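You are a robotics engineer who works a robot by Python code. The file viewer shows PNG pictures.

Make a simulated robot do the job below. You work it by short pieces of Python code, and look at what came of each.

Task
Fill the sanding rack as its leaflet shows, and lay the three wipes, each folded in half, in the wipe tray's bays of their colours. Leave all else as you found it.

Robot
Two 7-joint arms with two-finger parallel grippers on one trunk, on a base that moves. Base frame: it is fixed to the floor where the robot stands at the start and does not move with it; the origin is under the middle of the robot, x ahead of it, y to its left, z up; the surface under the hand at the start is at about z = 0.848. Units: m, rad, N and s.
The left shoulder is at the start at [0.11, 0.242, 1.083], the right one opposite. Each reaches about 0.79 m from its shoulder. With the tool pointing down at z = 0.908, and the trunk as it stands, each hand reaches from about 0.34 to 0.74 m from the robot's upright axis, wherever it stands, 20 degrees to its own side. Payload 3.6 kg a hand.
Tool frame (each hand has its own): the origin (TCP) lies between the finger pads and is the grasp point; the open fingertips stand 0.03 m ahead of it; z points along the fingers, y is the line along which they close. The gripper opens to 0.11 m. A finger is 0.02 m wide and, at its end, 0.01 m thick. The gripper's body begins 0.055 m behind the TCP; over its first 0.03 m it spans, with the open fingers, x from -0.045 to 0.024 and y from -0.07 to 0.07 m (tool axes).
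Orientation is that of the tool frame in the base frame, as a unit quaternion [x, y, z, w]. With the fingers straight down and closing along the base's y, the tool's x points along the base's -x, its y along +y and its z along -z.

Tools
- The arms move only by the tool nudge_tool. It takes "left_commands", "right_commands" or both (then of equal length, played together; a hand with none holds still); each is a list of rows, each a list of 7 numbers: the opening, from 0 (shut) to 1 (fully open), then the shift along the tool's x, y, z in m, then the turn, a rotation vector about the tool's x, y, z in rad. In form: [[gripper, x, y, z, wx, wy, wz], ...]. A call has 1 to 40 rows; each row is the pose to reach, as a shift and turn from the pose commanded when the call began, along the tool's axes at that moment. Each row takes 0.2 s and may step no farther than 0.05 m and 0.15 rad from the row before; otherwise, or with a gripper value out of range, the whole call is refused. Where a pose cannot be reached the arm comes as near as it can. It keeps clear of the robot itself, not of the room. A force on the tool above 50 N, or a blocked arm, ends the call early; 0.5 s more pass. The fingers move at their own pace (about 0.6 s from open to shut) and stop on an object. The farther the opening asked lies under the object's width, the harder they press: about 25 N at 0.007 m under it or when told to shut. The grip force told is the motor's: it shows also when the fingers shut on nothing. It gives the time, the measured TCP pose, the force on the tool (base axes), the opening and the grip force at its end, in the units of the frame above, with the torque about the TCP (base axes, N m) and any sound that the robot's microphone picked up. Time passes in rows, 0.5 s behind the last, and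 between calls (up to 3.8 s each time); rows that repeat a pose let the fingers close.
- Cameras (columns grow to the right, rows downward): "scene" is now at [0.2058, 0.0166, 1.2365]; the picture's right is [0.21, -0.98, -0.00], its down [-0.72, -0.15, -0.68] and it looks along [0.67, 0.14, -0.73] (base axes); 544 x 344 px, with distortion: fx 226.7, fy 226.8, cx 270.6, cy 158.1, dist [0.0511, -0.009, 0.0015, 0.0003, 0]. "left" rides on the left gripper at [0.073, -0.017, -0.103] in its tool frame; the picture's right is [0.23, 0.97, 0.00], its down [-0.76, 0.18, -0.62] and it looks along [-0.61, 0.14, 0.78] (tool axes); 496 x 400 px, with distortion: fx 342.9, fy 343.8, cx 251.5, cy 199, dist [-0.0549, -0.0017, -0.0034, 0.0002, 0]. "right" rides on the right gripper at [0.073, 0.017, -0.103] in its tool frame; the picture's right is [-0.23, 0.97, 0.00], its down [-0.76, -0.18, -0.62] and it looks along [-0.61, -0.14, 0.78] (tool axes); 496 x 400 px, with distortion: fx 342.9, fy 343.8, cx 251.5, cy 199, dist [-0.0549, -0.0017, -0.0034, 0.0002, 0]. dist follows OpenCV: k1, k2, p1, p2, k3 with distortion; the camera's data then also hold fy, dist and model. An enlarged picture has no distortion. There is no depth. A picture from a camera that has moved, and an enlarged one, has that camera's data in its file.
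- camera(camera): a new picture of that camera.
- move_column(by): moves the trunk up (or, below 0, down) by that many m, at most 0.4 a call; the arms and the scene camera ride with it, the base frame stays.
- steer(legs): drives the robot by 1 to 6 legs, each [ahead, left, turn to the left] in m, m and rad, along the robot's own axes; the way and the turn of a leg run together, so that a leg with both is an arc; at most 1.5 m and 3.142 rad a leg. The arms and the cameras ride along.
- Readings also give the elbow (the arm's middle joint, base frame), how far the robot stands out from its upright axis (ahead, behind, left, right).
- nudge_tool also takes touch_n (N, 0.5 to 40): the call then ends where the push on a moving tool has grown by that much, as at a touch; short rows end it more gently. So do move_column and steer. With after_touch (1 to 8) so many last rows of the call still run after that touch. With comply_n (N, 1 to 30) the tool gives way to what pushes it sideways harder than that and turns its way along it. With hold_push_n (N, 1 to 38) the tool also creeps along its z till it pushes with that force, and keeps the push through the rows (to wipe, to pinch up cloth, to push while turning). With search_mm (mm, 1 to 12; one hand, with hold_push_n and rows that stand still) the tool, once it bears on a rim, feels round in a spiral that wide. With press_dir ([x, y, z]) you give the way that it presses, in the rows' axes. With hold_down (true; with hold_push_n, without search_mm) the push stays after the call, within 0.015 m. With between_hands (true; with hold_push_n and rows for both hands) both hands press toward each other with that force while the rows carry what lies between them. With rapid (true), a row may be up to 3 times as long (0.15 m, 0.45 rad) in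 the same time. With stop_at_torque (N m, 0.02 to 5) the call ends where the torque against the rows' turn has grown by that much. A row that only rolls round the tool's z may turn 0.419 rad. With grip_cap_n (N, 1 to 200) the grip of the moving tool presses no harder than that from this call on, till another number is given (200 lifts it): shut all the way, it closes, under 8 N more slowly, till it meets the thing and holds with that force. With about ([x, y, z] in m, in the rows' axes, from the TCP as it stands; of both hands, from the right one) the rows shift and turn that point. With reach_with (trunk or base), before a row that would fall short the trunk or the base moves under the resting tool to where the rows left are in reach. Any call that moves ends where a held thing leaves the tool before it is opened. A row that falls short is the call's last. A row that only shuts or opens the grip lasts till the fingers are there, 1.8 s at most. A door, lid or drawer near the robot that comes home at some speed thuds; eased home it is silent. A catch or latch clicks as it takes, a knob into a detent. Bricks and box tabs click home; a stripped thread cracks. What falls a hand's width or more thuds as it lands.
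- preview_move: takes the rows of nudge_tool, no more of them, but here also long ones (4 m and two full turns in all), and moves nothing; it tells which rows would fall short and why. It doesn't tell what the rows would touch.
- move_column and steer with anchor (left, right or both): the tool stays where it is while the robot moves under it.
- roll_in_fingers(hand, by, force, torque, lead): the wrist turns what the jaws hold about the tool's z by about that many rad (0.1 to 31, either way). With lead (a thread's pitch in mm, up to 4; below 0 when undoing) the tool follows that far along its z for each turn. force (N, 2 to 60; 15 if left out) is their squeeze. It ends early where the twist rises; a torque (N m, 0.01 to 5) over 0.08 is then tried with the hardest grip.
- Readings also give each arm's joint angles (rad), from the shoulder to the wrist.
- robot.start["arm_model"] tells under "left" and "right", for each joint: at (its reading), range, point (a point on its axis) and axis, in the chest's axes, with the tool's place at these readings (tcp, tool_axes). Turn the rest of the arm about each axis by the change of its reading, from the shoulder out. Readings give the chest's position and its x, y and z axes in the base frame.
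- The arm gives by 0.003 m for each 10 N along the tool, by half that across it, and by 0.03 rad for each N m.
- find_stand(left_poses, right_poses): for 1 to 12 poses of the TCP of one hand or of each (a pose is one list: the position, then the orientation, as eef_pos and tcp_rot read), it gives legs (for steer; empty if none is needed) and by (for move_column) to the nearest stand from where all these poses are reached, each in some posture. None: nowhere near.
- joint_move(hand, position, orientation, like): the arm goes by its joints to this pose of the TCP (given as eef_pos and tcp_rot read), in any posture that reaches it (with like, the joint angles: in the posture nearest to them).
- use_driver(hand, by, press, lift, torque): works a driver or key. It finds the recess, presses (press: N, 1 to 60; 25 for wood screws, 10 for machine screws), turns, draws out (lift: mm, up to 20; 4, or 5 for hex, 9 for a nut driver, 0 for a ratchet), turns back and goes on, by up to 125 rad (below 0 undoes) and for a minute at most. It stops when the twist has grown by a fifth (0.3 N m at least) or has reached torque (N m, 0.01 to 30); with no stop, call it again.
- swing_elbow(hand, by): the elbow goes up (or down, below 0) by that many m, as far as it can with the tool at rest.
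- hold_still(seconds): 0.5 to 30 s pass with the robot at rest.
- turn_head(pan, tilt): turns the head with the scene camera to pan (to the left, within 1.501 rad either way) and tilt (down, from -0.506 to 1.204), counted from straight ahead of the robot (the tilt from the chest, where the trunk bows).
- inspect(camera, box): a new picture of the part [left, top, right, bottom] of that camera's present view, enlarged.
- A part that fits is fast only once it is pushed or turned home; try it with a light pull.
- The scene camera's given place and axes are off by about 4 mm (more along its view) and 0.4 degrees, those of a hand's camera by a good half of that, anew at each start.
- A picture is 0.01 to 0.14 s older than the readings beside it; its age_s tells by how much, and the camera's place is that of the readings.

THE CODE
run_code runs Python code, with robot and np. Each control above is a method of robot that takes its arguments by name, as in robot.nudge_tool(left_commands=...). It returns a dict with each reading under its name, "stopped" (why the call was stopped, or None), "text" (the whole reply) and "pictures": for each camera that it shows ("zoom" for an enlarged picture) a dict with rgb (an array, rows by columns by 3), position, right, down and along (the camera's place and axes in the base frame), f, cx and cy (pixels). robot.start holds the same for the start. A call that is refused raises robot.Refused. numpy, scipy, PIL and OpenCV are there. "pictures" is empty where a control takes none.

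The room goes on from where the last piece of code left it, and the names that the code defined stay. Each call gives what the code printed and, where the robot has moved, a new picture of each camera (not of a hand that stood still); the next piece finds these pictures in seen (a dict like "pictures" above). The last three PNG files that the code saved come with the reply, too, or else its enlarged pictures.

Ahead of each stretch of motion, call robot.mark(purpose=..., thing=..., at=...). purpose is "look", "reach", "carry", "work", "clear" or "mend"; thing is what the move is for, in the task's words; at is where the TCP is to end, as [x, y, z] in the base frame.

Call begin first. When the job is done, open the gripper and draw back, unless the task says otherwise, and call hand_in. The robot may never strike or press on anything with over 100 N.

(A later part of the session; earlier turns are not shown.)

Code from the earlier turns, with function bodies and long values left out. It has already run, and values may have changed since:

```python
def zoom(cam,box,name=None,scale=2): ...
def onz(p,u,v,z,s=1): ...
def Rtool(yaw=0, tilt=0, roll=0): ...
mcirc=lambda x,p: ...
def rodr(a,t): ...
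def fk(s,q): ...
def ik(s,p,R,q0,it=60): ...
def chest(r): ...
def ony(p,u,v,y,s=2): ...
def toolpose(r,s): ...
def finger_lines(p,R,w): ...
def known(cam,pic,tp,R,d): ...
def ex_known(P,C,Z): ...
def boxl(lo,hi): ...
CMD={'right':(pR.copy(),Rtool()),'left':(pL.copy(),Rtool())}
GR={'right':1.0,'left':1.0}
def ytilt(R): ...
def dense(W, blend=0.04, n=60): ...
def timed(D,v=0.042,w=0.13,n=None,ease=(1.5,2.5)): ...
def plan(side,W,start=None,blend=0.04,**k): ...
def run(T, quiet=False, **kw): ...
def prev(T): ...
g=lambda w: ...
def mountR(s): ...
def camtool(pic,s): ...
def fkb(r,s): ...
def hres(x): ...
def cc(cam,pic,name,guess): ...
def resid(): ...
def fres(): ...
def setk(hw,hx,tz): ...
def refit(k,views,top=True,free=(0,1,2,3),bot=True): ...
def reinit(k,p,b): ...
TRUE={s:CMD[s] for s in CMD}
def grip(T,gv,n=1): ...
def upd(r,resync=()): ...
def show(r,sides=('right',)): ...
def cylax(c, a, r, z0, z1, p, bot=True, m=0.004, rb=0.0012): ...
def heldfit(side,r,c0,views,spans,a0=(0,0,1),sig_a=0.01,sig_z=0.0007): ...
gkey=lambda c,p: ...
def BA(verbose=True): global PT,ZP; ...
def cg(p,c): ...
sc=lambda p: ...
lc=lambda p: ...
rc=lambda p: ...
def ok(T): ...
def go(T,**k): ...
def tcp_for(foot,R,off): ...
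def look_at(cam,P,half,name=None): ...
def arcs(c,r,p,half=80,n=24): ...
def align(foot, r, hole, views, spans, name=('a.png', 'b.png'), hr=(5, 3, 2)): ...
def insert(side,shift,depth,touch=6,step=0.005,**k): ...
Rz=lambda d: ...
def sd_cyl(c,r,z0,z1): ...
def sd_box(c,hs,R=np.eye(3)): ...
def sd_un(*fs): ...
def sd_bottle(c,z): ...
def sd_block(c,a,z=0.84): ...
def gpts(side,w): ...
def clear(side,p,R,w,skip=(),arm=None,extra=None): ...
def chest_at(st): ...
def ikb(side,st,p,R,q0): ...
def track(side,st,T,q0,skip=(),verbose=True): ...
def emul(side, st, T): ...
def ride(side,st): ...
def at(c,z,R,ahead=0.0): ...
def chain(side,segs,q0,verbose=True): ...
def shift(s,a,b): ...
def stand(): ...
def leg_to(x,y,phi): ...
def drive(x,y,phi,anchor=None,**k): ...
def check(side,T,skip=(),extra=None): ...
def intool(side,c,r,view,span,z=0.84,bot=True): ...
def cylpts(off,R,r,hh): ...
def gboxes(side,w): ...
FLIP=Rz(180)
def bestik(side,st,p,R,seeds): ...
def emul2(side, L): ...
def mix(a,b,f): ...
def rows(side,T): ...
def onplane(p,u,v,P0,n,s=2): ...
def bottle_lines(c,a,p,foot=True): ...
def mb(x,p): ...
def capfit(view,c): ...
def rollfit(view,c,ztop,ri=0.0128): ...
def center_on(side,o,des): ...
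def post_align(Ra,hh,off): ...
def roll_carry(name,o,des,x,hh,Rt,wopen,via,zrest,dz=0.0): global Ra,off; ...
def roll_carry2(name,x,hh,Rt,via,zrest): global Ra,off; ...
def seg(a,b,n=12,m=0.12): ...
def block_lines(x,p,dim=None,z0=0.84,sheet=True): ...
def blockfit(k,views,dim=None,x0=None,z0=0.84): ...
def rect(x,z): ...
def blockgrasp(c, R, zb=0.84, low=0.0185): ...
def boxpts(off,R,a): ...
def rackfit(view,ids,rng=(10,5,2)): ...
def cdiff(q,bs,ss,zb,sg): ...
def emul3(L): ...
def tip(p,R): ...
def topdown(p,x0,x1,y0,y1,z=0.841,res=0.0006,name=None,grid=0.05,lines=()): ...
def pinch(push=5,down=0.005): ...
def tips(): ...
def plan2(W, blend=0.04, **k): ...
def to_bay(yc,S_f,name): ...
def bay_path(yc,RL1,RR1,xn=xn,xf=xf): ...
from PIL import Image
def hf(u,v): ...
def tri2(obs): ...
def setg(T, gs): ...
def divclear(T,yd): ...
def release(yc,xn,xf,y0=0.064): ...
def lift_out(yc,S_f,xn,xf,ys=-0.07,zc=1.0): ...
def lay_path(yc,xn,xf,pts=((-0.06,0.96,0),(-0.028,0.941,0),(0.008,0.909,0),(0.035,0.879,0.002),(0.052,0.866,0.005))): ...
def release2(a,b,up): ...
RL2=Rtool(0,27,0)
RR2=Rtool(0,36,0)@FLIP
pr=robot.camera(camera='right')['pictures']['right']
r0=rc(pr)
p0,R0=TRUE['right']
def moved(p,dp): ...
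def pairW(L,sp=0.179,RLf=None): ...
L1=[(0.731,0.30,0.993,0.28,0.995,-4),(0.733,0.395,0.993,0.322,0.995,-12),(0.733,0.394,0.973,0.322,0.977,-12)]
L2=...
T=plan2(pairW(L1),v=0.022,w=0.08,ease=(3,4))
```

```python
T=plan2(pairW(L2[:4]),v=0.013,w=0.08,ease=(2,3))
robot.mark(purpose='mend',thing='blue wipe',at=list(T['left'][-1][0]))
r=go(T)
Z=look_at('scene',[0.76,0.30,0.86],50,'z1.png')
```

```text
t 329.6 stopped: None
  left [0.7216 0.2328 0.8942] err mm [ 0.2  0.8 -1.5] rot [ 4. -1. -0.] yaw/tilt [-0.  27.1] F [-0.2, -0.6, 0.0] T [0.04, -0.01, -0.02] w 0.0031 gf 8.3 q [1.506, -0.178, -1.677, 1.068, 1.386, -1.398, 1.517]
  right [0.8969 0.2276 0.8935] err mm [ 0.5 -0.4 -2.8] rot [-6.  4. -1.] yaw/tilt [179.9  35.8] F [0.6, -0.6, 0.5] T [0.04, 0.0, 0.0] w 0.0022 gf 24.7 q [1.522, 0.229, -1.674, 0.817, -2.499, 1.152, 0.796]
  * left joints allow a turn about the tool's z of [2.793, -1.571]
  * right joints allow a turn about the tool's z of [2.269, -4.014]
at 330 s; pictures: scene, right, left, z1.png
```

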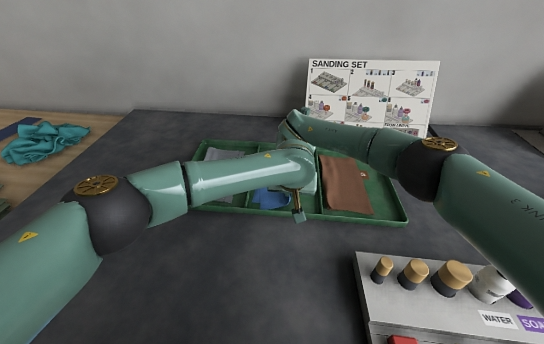

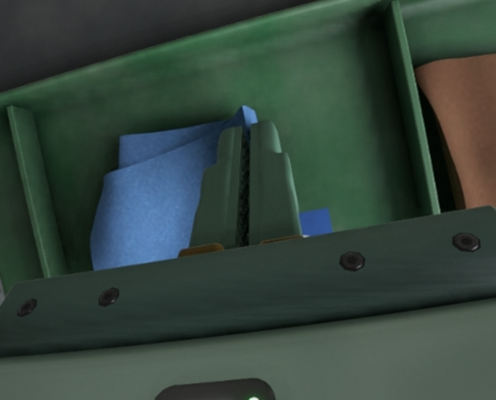

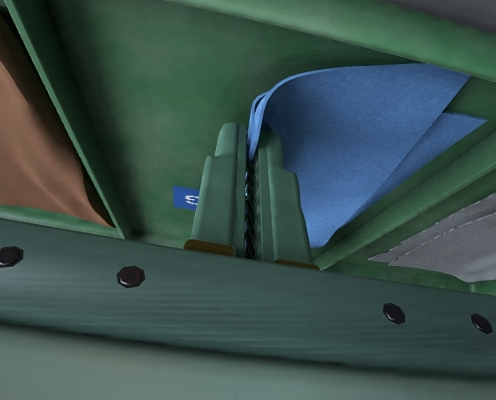

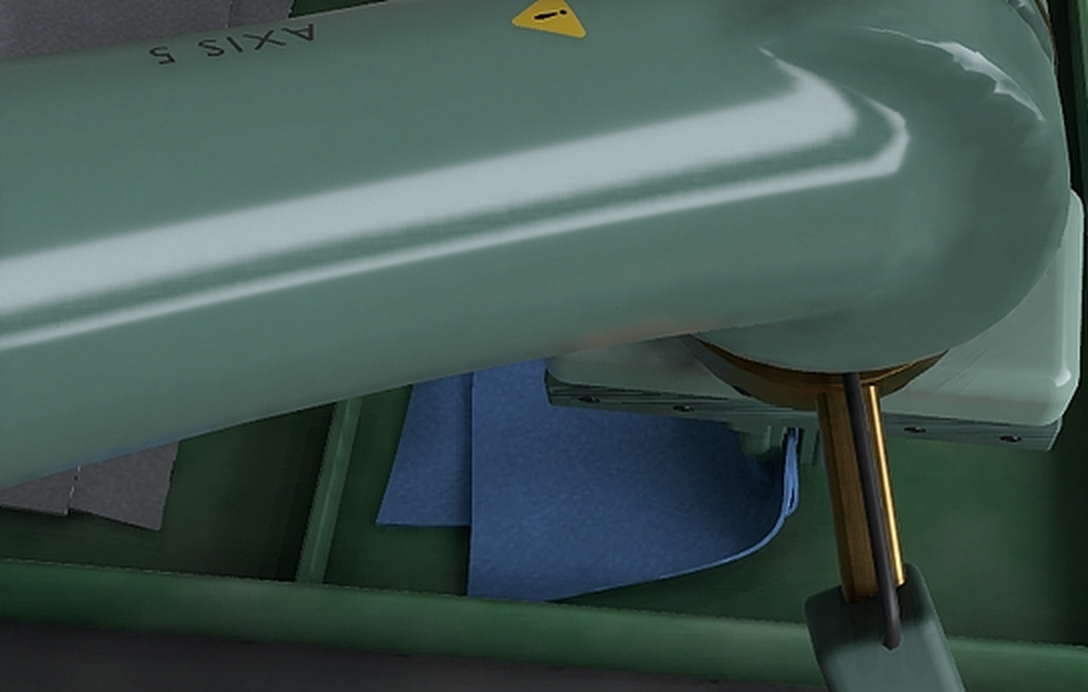

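```python
s_=sc(Z)
for u,v,z in((376,523,.846),(468,595,.848),(473,375,.848),(413,385,.846),(310,578,.862)): print((u,v),onz(s_,u,v,z,2).round(3))
ZR=zoom('right',[60,90,290,275],'z3.png');ZL=zoom('left',[246,50,496,270],'z2.png')
```

```text
(376, 523) [0.707 0.338 0.846]
(468, 595) [0.686 0.311 0.848]
(473, 375) [0.759 0.32  0.848]
(413, 385) [0.755 0.336 0.846]
(310, 578) [0.676 0.348 0.862]
at 330 s; pictures: z3.png, z2.png
```

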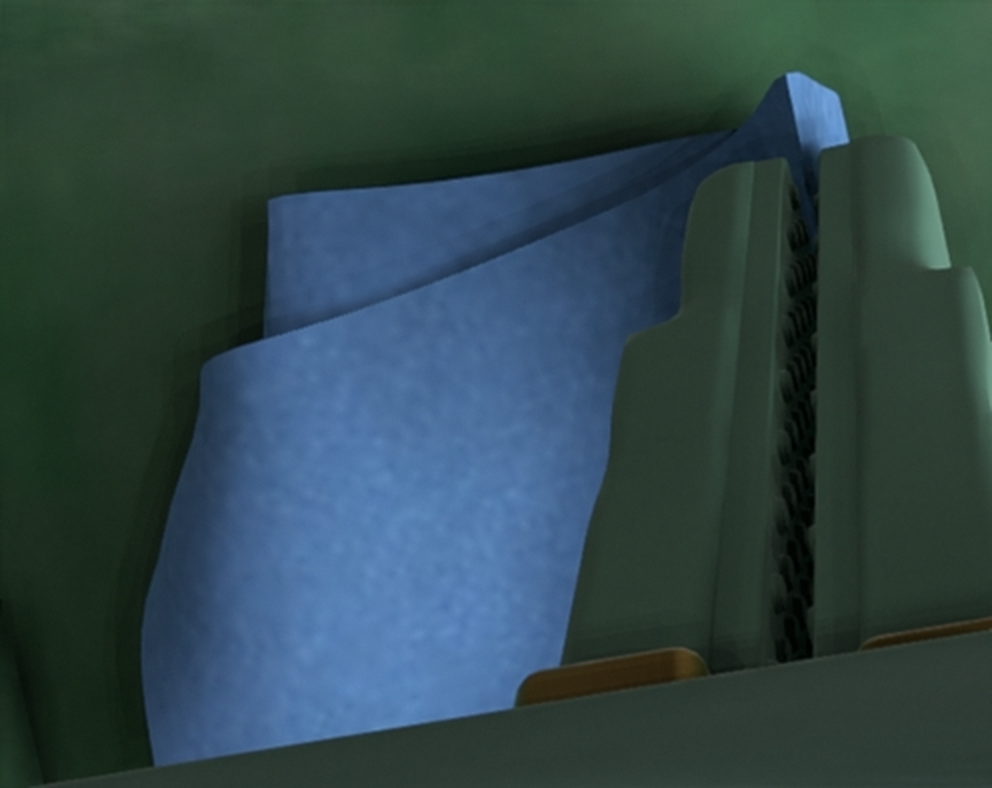

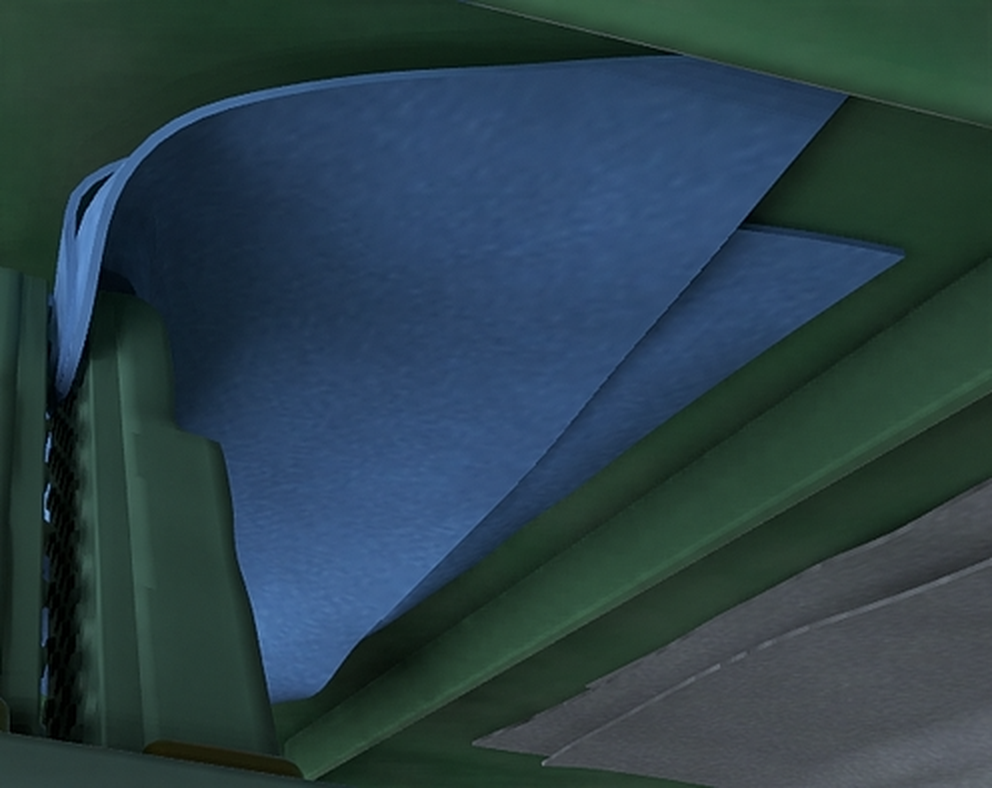

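```python
r_=rc(ZR)
for z in (0.846,0.855):
    print(z,[onz(r_,u,v,z,2).round(3) for u,v in((270,200),(265,335),(203,368),(170,510),(142,650),(155,765))])
l_=lc(ZL);print([onz(l_,u,v,0.846,2).round(3) for u,v in((904,254),(740,228),(370,633),(320,692),(275,700))])
Z3=zoom('right',[85,115,165,180]);im=np.clip((Z3['rgb']/255.)**0.55*255,0,255).astype(np.uint8);I=Image.fromarray(im);I.resize((I.width*2,I.height*2),Image.LANCZOS).save('z3.png')
Z3=zoom('left',[300,195,380,260]);im=np.clip((Z3['rgb']/255.)**0.55*255,0,255).astype(np.uint8);I=Image.fromarray(im);I.resize((I.width*2,I.height*2),Image.LANCZOS).save('z2.png')
```

```text
0.846 [array([0.936, 0.301, 0.846]), array([0.919, 0.305, 0.846]), array([0.917, 0.315, 0.846]), array([0.899, 0.324, 0.846]), array([0.881, 0.332, 0.846]), array([0.865, 0.333, 0.846])]
0.855 [array([0.934, 0.296, 0.855]), array([0.918, 0.301, 0.855]), array([0.916, 0.31 , 0.855]), array([0.899, 0.318, 0.855]), array([0.882, 0.325, 0.855]), array([0.867, 0.327, 0.855])]
[array([0.708, 0.336, 0.846]), array([0.71 , 0.314, 0.846]), array([0.858, 0.333, 0.846]), array([0.905, 0.34 , 0.846]), array([0.918, 0.332, 0.846])]
at 330 s; pictures: z3.png, z2.png
```

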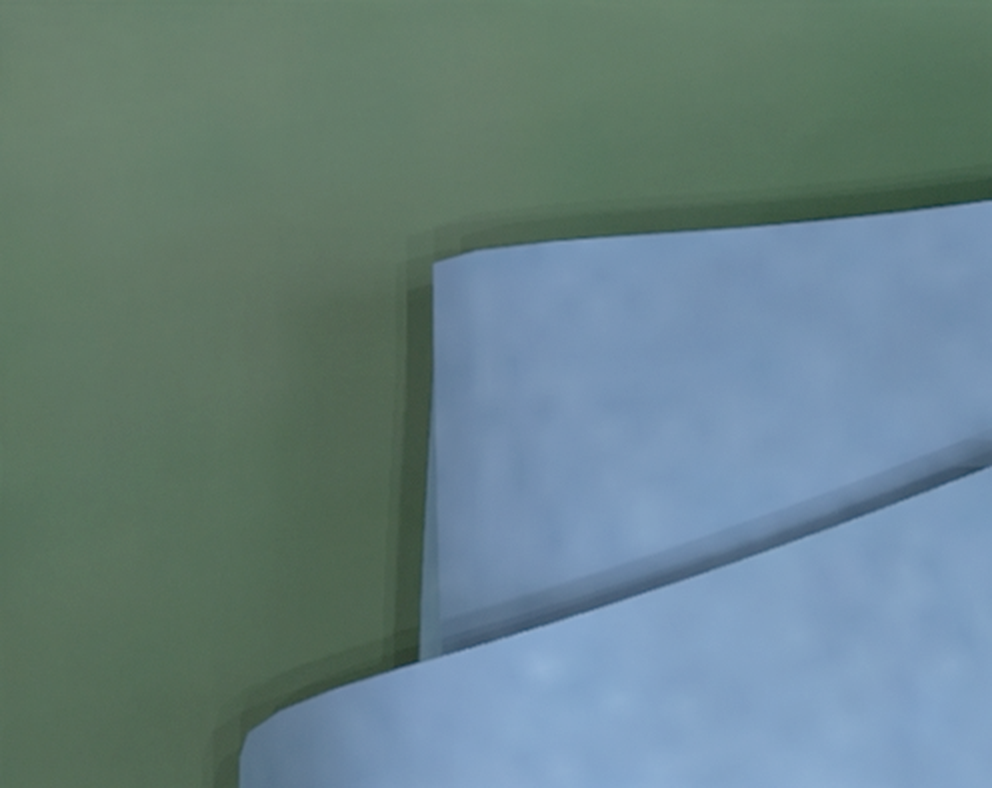

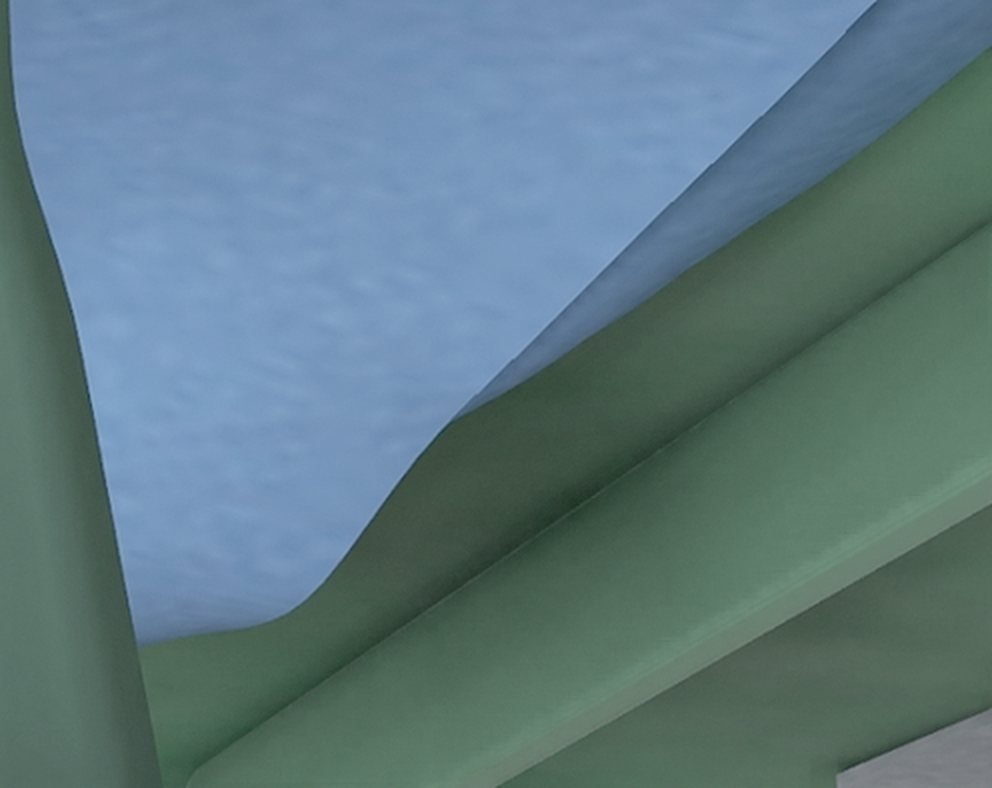

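```python
T=plan2([([0.741,0.208,0.864],RL2,[0.92,0.204,0.862],RR2)],v=0.009,w=0.08,ease=(2,2))
e=T['right'][-1]
up=plan('right',[(e[0]+[0.0,0.006,0.012],e[1],g(0.044))],start=(e[0],e[1],g(0.03)),v=0.008,ease=(1,1))
T['right']=T['right']+[(e[0],e[1],g(0.03))]*2+up
print(len(T['right']),divclear(T,0.151))
robot.mark(purpose='mend',thing='blue wipe',at=list(T['right'][-1][0]))
r=go(T)
ZR=zoom('right',[20,40,340,298],'z3.png')
```

```text
10 {'left': (np.float64(38.8), np.float64(0.8595)), 'right': (np.float64(23.7), np.float64(0.8561))}
t 332.3 stopped: None
  left [0.7274 0.2087 0.8889] err mm [ 0.   0.7 -1.9] rot [ 3. -0.  0.] yaw/tilt [ 0. 27.] F [0.0, 0.3, 0.2] T [0.03, 0.0, -0.02] w 0.0031 gf 7.9 q [1.484, -0.281, -1.669, 0.922, 1.377, -1.372, 1.466]
  right [0.903  0.2098 0.8952] err mm [ 0.6 -0.2 -3.1] rot [-5.  7. -1.] yaw/tilt [179.9  35.6] F [-0.1, -0.1, 1.0] T [0.0, 0.05, 0.02] w 0.0442 gf 0.1 q [1.525, 0.272, -1.669, 0.845, -2.489, 1.143, 0.775]
  * left joints allow a turn about the tool's z of [2.793, -1.571]
  * right joints allow a turn about the tool's z of [2.443, -4.014]
at 332 s; pictures: scene, right, left, z3.png
```

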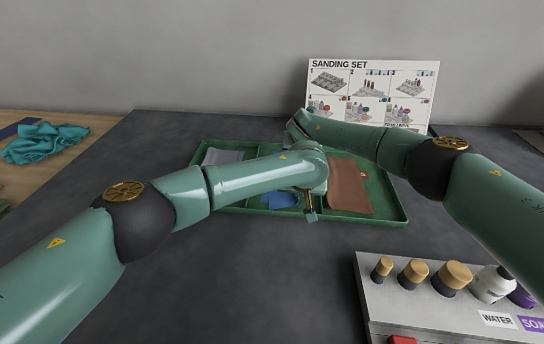

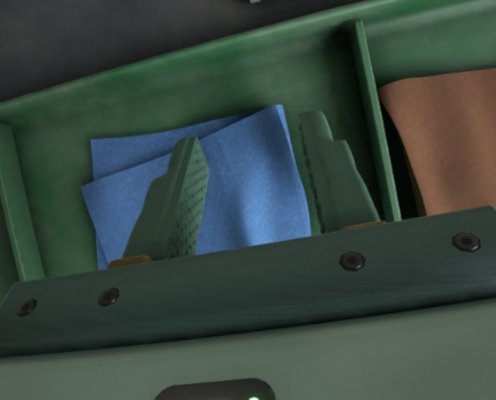

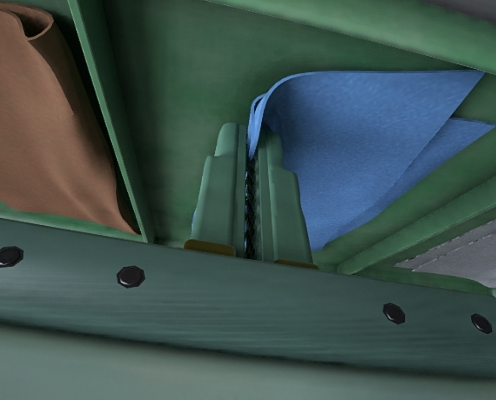

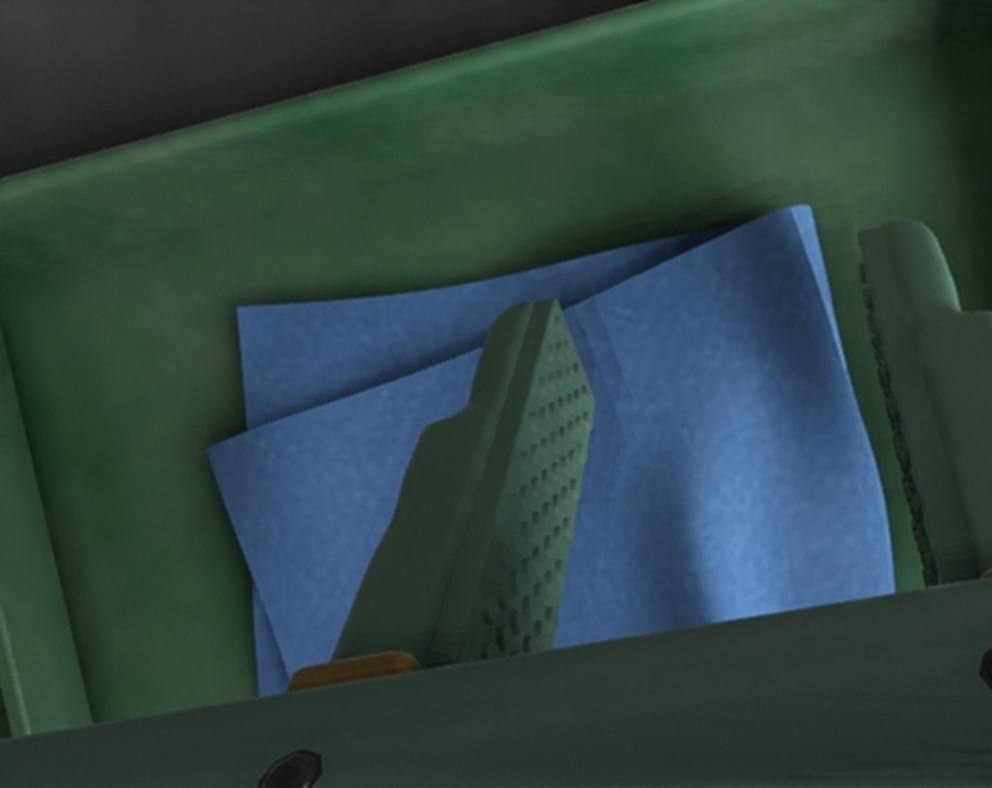

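```python
r_=rc(ZR)
print('far bottom',onz(r_,238,307,0.845,2).round(3),'far top',onz(r_,208,452,0.848,2).round(3),'bottom edge',onz(r_,258,690,0.845,2).round(3))
for z in (0.85,0.856,0.863): print(z,[onz(r_,u,v,z,2).round(3) for u,v in((790,208),(810,207),(835,330),(875,460),(893,590))])
Z=look_at('scene',[0.72,0.27,0.85],40,'z1.png');s_=sc(Z)
ZL=zoom('left',[246,50,496,270],'z2.png')
print(tips())
```

```text
far bottom [0.945 0.302 0.845] far top [0.919 0.313 0.848] bottom edge [0.872 0.315 0.845]
0.85 [array([0.94 , 0.196, 0.85 ]), array([0.939, 0.193, 0.85 ]), array([0.918, 0.193, 0.85 ]), array([0.895, 0.19 , 0.85 ]), array([0.872, 0.191, 0.85 ])]
0.856 [array([0.939, 0.196, 0.856]), array([0.938, 0.193, 0.856]), array([0.917, 0.193, 0.856]), array([0.895, 0.19 , 0.856]), array([0.873, 0.191, 0.856])]
0.863 [array([0.937, 0.196, 0.863]), array([0.936, 0.193, 0.863]), array([0.917, 0.193, 0.863]), array([0.895, 0.19 , 0.863]), array([0.874, 0.191, 0.863])]
{'left': array([0.741, 0.208, 0.864]), 'right': array([0.92 , 0.21 , 0.874])}
at 332 s; pictures: z1.png, z2.png
```

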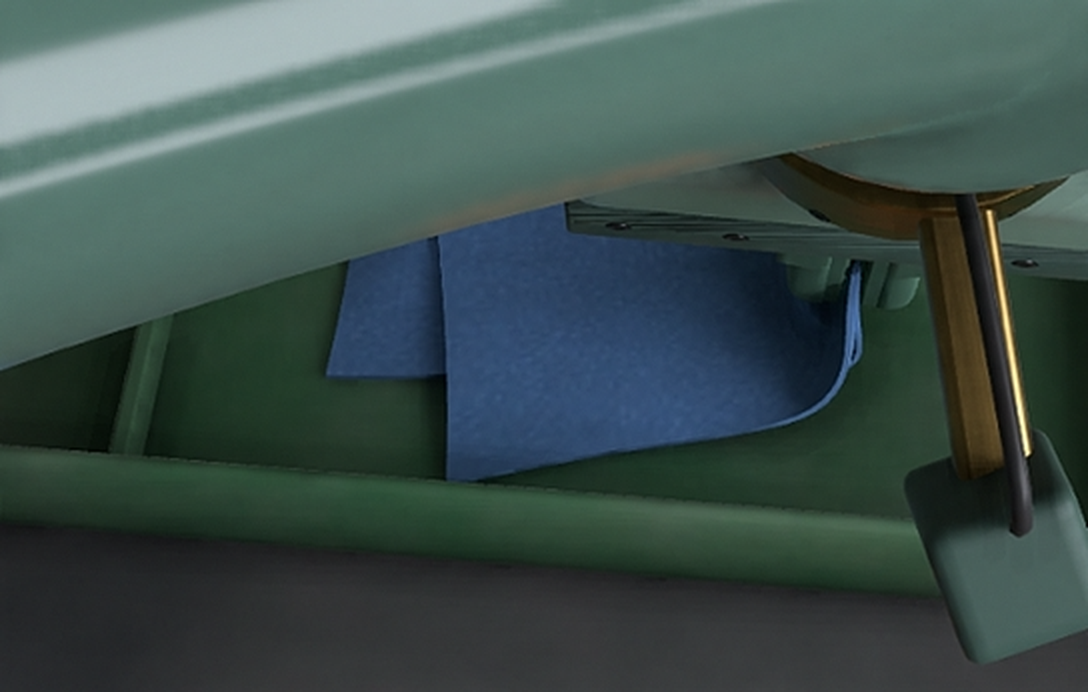

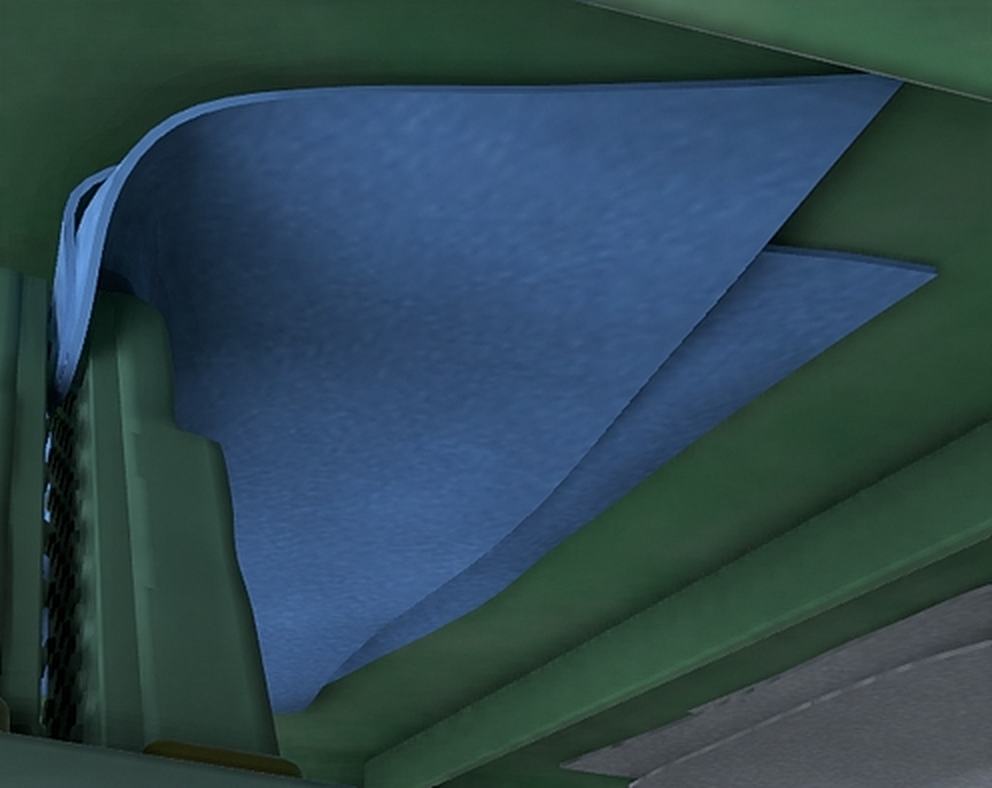

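```python
print('near bottom',onz(s_,327,376,0.845,2).round(3),'near top',onz(s_,446,480,0.848,2).round(3))
eL=CMD['left'];eR=CMD['right']
T2=plan2([([0.738,0.212,0.893],RL2,[0.91,0.225,0.89],RR2,0.015),([0.727,0.266,0.885],RL2,[0.894,0.272,0.885],RR2)],v=0.016,ease=(2,3))
n=len(T2['left'])
T={'left':[(*eL,g(0.026))]*2+[(p,R,g(0.026) if i<4 else g(0.004)) for i,(p,R,_) in enumerate(T2['left'])],'right':[(*eR,GR['right'])]*2+[(p,R,GR['right'] if i<2 else g(0.004)) for i,(p,R,_) in enumerate(T2['right'])]}
S_now=tuple(stand()[:3])
print(n,emul3([(S_now,tip(a,RL2),tip(b,RR2)) for a,b in(([0.727,0.266,0.885],[0.894,0.272,0.885]),([0.727,0.266,0.85],[0.894,0.272,0.85]),([0.75,0.283,0.85],[0.917,0.26,0.85]))]))
```

```text
near bottom [0.711 0.314 0.845] near top [0.686 0.287 0.848]
8 every row is in reach
at 332 s; pictures: scene
```

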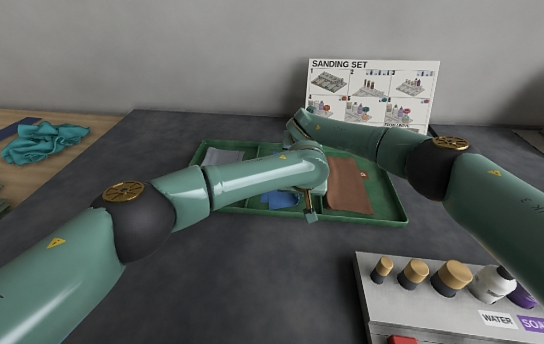

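```python
robot.mark(purpose='mend',thing='blue wipe',at=list(tip([0.894,0.272,0.852],RR2)[0]))
r=go(T)
Z=look_at('scene',[0.73,0.25,0.85],40,'z1.png');ZL=zoom('left',[0,0,496,400],'z2.png');ZR=zoom('right',[130,40,450,298],'z3.png')
```

```text
t 335.0 stopped: None
  left [0.7143 0.266  0.9106] err mm [ 1.   0.  -1.1] rot [ 2. -0. -2.] yaw/tilt [-0.1 27. ] F [0.3, 0.2, -0.1] T [-0.05, 0.02, -0.04] w 0.0041 gf 0.1 q [1.543, -0.054, -1.669, 1.23, 1.41, -1.433, 1.553]
  right [0.8765 0.2703 0.9062] err mm [ 0.1 -1.7 -3.1] rot [-5.  7.  0.] yaw/tilt [-180.    35.6] F [0.1, -0.2, 0.3] T [0.01, 0.02, 0.0] w 0.0043 gf 0.1 q [1.546, 0.141, -1.691, 0.815, -2.524, 1.225, 0.838]
  * left joints allow a turn about the tool's z of [2.618, -1.396]
  * right joints allow a turn about the tool's z of [2.269, -4.014]
at 335 s; pictures: scene, right, left, z1.png, z2.png, z3.png
```

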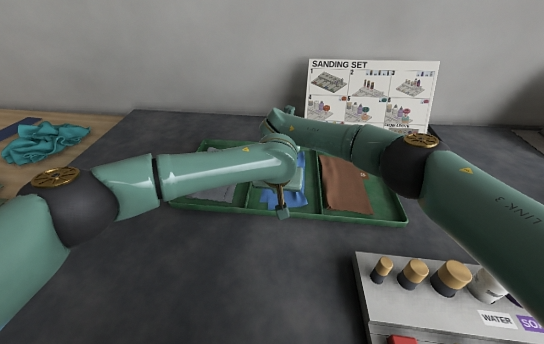

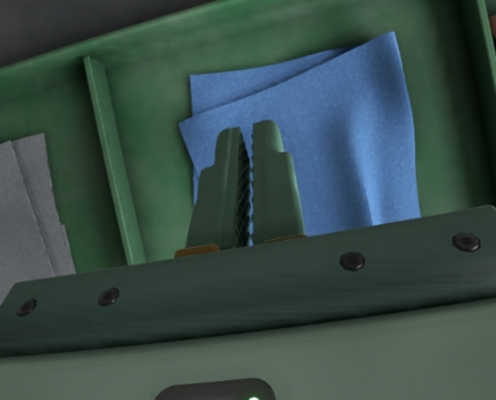

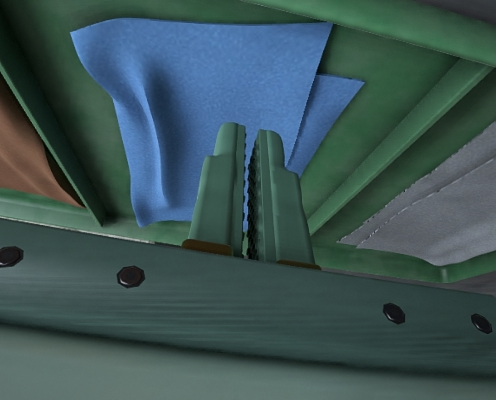

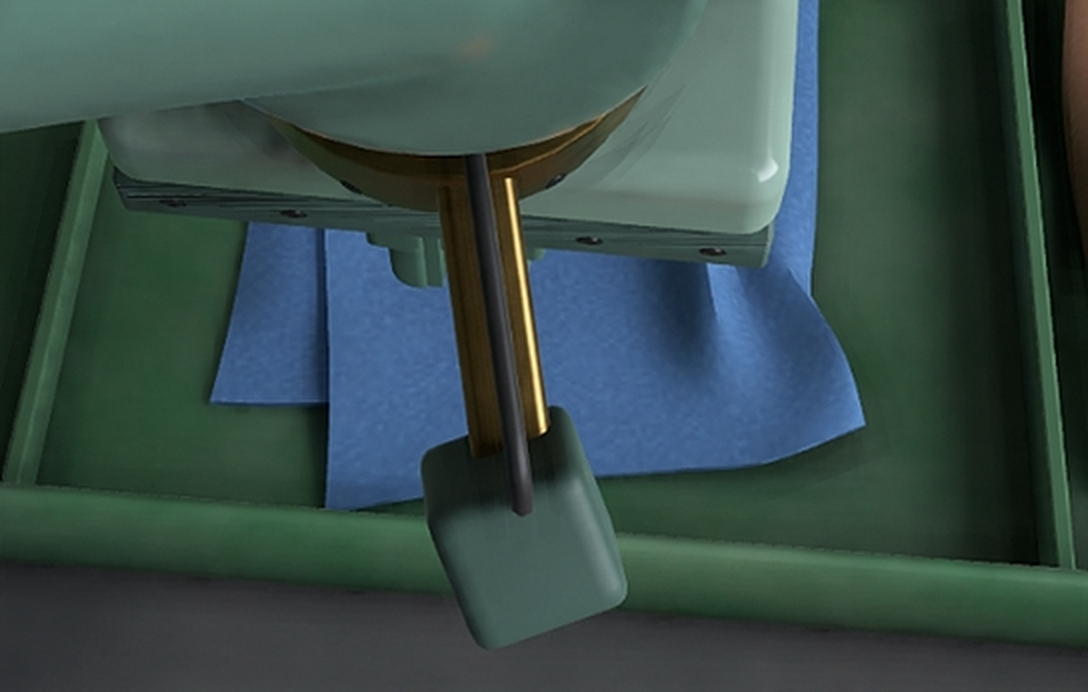

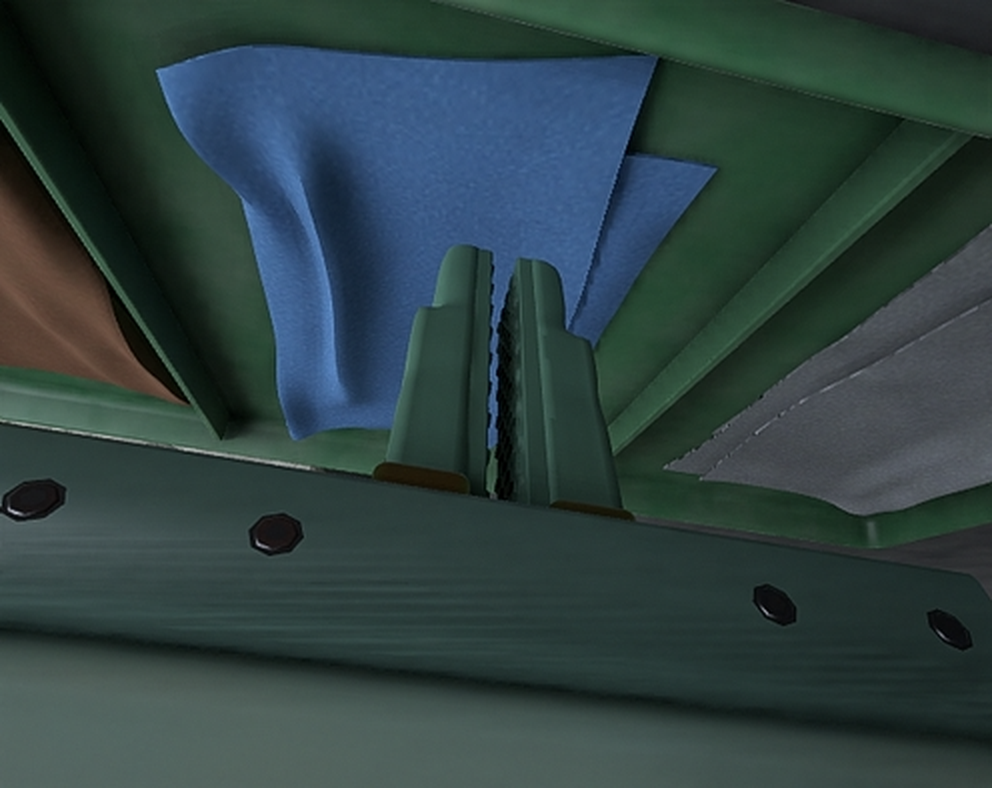

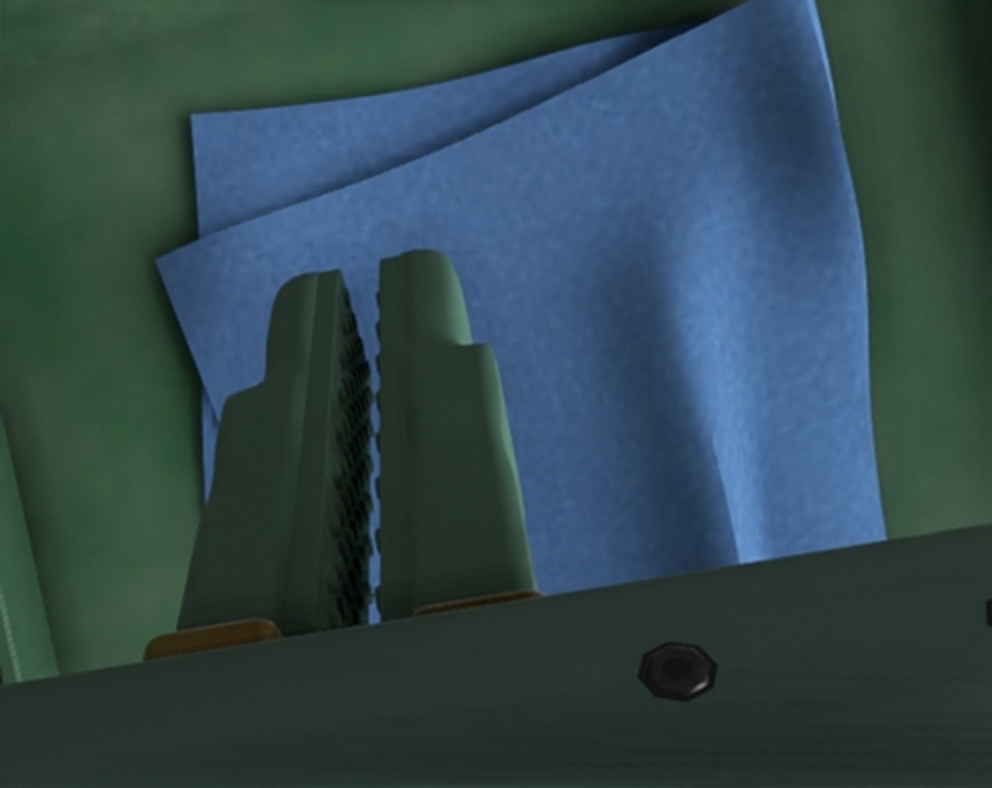

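```python
T=plan2([([0.728,0.266,0.855],RL2,[0.892,0.272,0.858],RR2)],v=0.012,ease=(1,2))
robot.mark(purpose='mend',thing='blue wipe',at=list(tip([0.915,0.268,0.852],RR2)[0]))
r=go(T,quiet=True)
def stroke(dl,dr,n=4,pre=2,push=2.5):
    T={}
    for s_,d in(('left',dl),('right',dr)):
        p,R=CMD[s_];T[s_]=[(p,R,GR[s_])]*pre+[(p+np.array(d)*(i+1)/n,R,GR[s_]) for i in range(n)]
    return go(T,hold_push_n=push)
r=stroke([0.010,0.010,0],[0.010,-0.002,0])
print(tips())
Z=look_at('scene',[0.73,0.25,0.85],40,'z1.png');s_=sc(Z)
```

```text
t 337.9 stopped: None
  left [0.7279 0.2752 0.8778] err mm [0. 0. 0.] rot [ 0. -0.  0.] yaw/tilt [-0. 27.] F [-0.1, 0.7, 2.6] T [0.0, 0.04, 0.03] w 0.0041 gf 0.1 q [1.475, -0.068, -1.677, 1.122, 1.344, -1.34, 1.459]
  right [0.8885 0.2678 0.8754] err mm [0. 0. 0.] rot [ 0. -0. -0.] yaw/tilt [180.   35.7] F [-0.7, 0.7, 1.0] T [0.01, 0.02, -0.05] w 0.0043 gf 0.1 q [1.478, 0.063, -1.663, 0.618, -2.494, 1.115, 0.785]
  * left joints allow a turn about the tool's z of [2.793, -1.571]
  * right joints allow a turn about the tool's z of [2.269, -3.84]
{'left': array([0.7416, 0.2753, 0.8511]), 'right': array([0.906 , 0.2677, 0.851 ])}
at 338 s; pictures: scene, right, left, z1.png
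```

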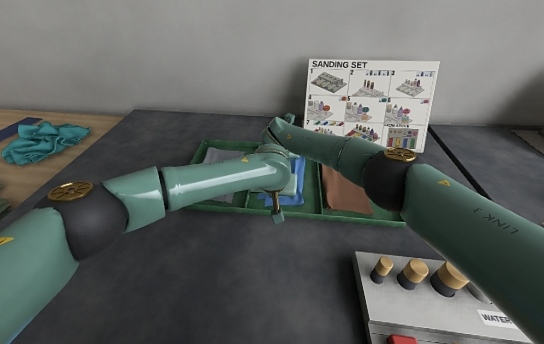

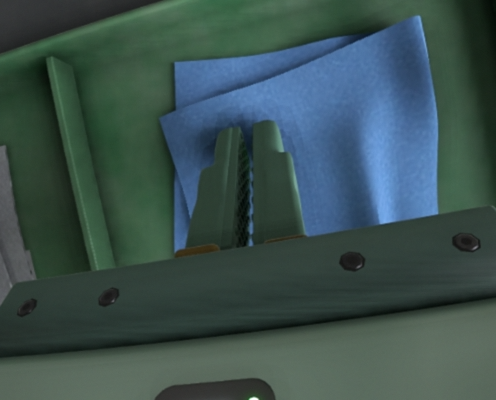

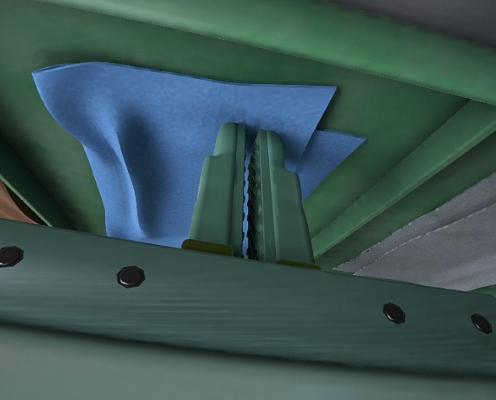

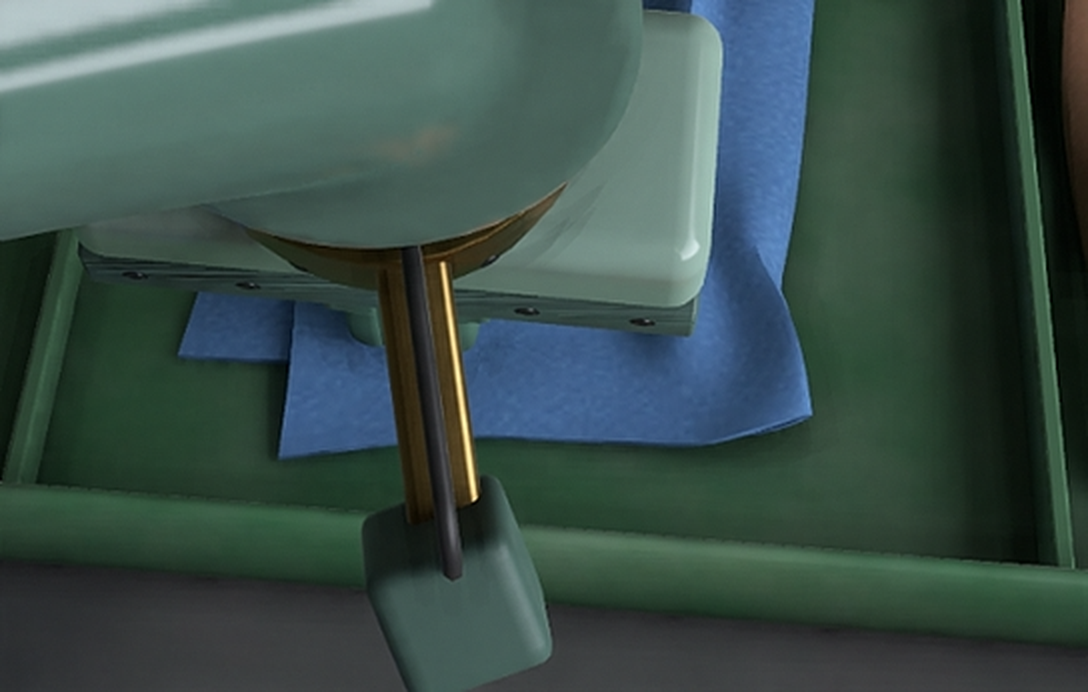

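```python
print('near bottom',onz(s_,178,356,0.845,2).round(3),'near top',onz(s_,279,458,0.847,2).round(3),'cross',onz(s_,290,360,0.847,2).round(3),'fold',onz(s_,811,413,0.853,2).round(3),onz(s_,783,290,0.848,2).round(3))
pr=robot.camera(camera='right')['pictures']['right'];r0=rc(pr)
print('far bottom',onz(r0,175,62,0.845).round(3),'far top',onz(r0,160,117,0.848).round(3),'fold',onz(r0,420,16,0.855).round(3),onz(r0,438,200,0.848).round(3))
pl=robot.camera(camera='left')['pictures']['left'];l0=lc(pl)
for u,v in((365,138),(335,170),(305,198)): print('bottom edge',onz(l0,u,v,0.845).round(3))
for u,v in((336,86),(317,130),(297,172)): print('top edge',onz(l0,u,v,0.848).round(3))
```

```text
near bottom [0.723 0.325 0.845] near top [0.698 0.3   0.847] cross [0.723 0.301 0.847] fold [0.717 0.194 0.853] [0.753 0.2   0.848]
far bottom [0.953 0.297 0.845] far top [0.928 0.309 0.848] fold [0.944 0.188 0.855] [0.866 0.191 0.848]
bottom edge [0.726 0.323 0.845]
bottom edge [0.755 0.323 0.845]
bottom edge [0.791 0.32  0.845]
top edge [0.699 0.298 0.848]
top edge [0.724 0.301 0.848]
top edge [0.759 0.304 0.848]
at 338 s; pictures: none, as the robot has not moved
```

```python
t=tips()
WL=[tip(t['left']+[0,0.006,0.011],RL2),tip([0.745,0.3215,0.861],RL2),tip([0.745,0.3225,0.8525],RL2)]
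TL=plan('left',[(p,R,GR['left'],0.006) for p,R in WL],v=0.014,ease=(1,2))
print(len(TL),ok({'left':TL+[(*tip([0.72,0.322,0.85],RL2),GR['left'])]}),divclear({'left':TL},0.349))
```

```text
6 True {'left': (np.float64(8.5), np.float64(0.848))}
at 338 s; pictures: scene
```

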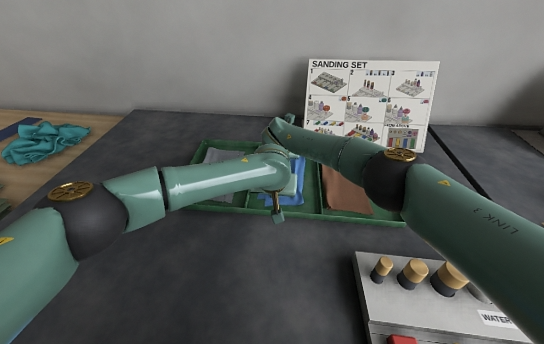

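```python
robot.mark(purpose='mend',thing='blue wipe',at=list(tip([0.722,0.322,0.85],RL2)[0]))
r=go({'left':TL},quiet=True)
p,R=CMD['right']
r=go({'right':[(p,R,GR['right'])]*2},hold_push_n=1.8,hold_down=True)
def drag(side,d,n=4,pre=2,push=6):
    p,R=CMD[side]
    return go({side:[(p,R,GR[side])]*pre+[(p+np.array(d)*(i+1)/n,R,GR[side]) for i in range(n)]},hold_push_n=push)
r=drag('left',[-0.014,0,0])
print(tips())
Z=look_at('scene',[0.73,0.27,0.85],40,'z1.png');s_=sc(Z)
ZR=zoom('right',[130,0,450,258],'z3.png')
```

```text
t 340.0 stopped: None
  right [0.8887 0.2679 0.8754] err mm [0. 0. 0.] rot [-0.  0. -0.] yaw/tilt [180.   35.7] F [-0.3, -0.5, 2.2] T [0.01, -0.02, 0.0] w 0.0043 gf 0.1 q [1.48, 0.065, -1.663, 0.621, -2.496, 1.117, 0.787]
  * left_mean force [-0.16, 0.41, -0.19]
  * right_mean force [-0.57, 0.13, 2.15]
  * right_still pressing with 1.8
  * right joints allow a turn about the tool's z of [2.269, -3.84]
t 341.6 stopped: None
  left [0.7201 0.3228 0.8756] err mm [0. 0. 0.] rot [ 0. -0.  0.] yaw/tilt [-0.1 27.7] F [3.0, 0.2, 11.9] T [-0.07, -0.16, 0.06] w 0.0042 gf 0.2 q [1.47, 0.082, -1.665, 1.264, 1.311, -1.332, 1.454]
  * right_still pressing with 1.8
  * left joints allow a turn about the tool's z of [3.316, -1.571]
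{'left': array([0.7341, 0.3227, 0.8491]), 'right': array([0.9062, 0.2678, 0.851 ])}
at 342 s; pictures: scene, left, z1.png, z3.png
```

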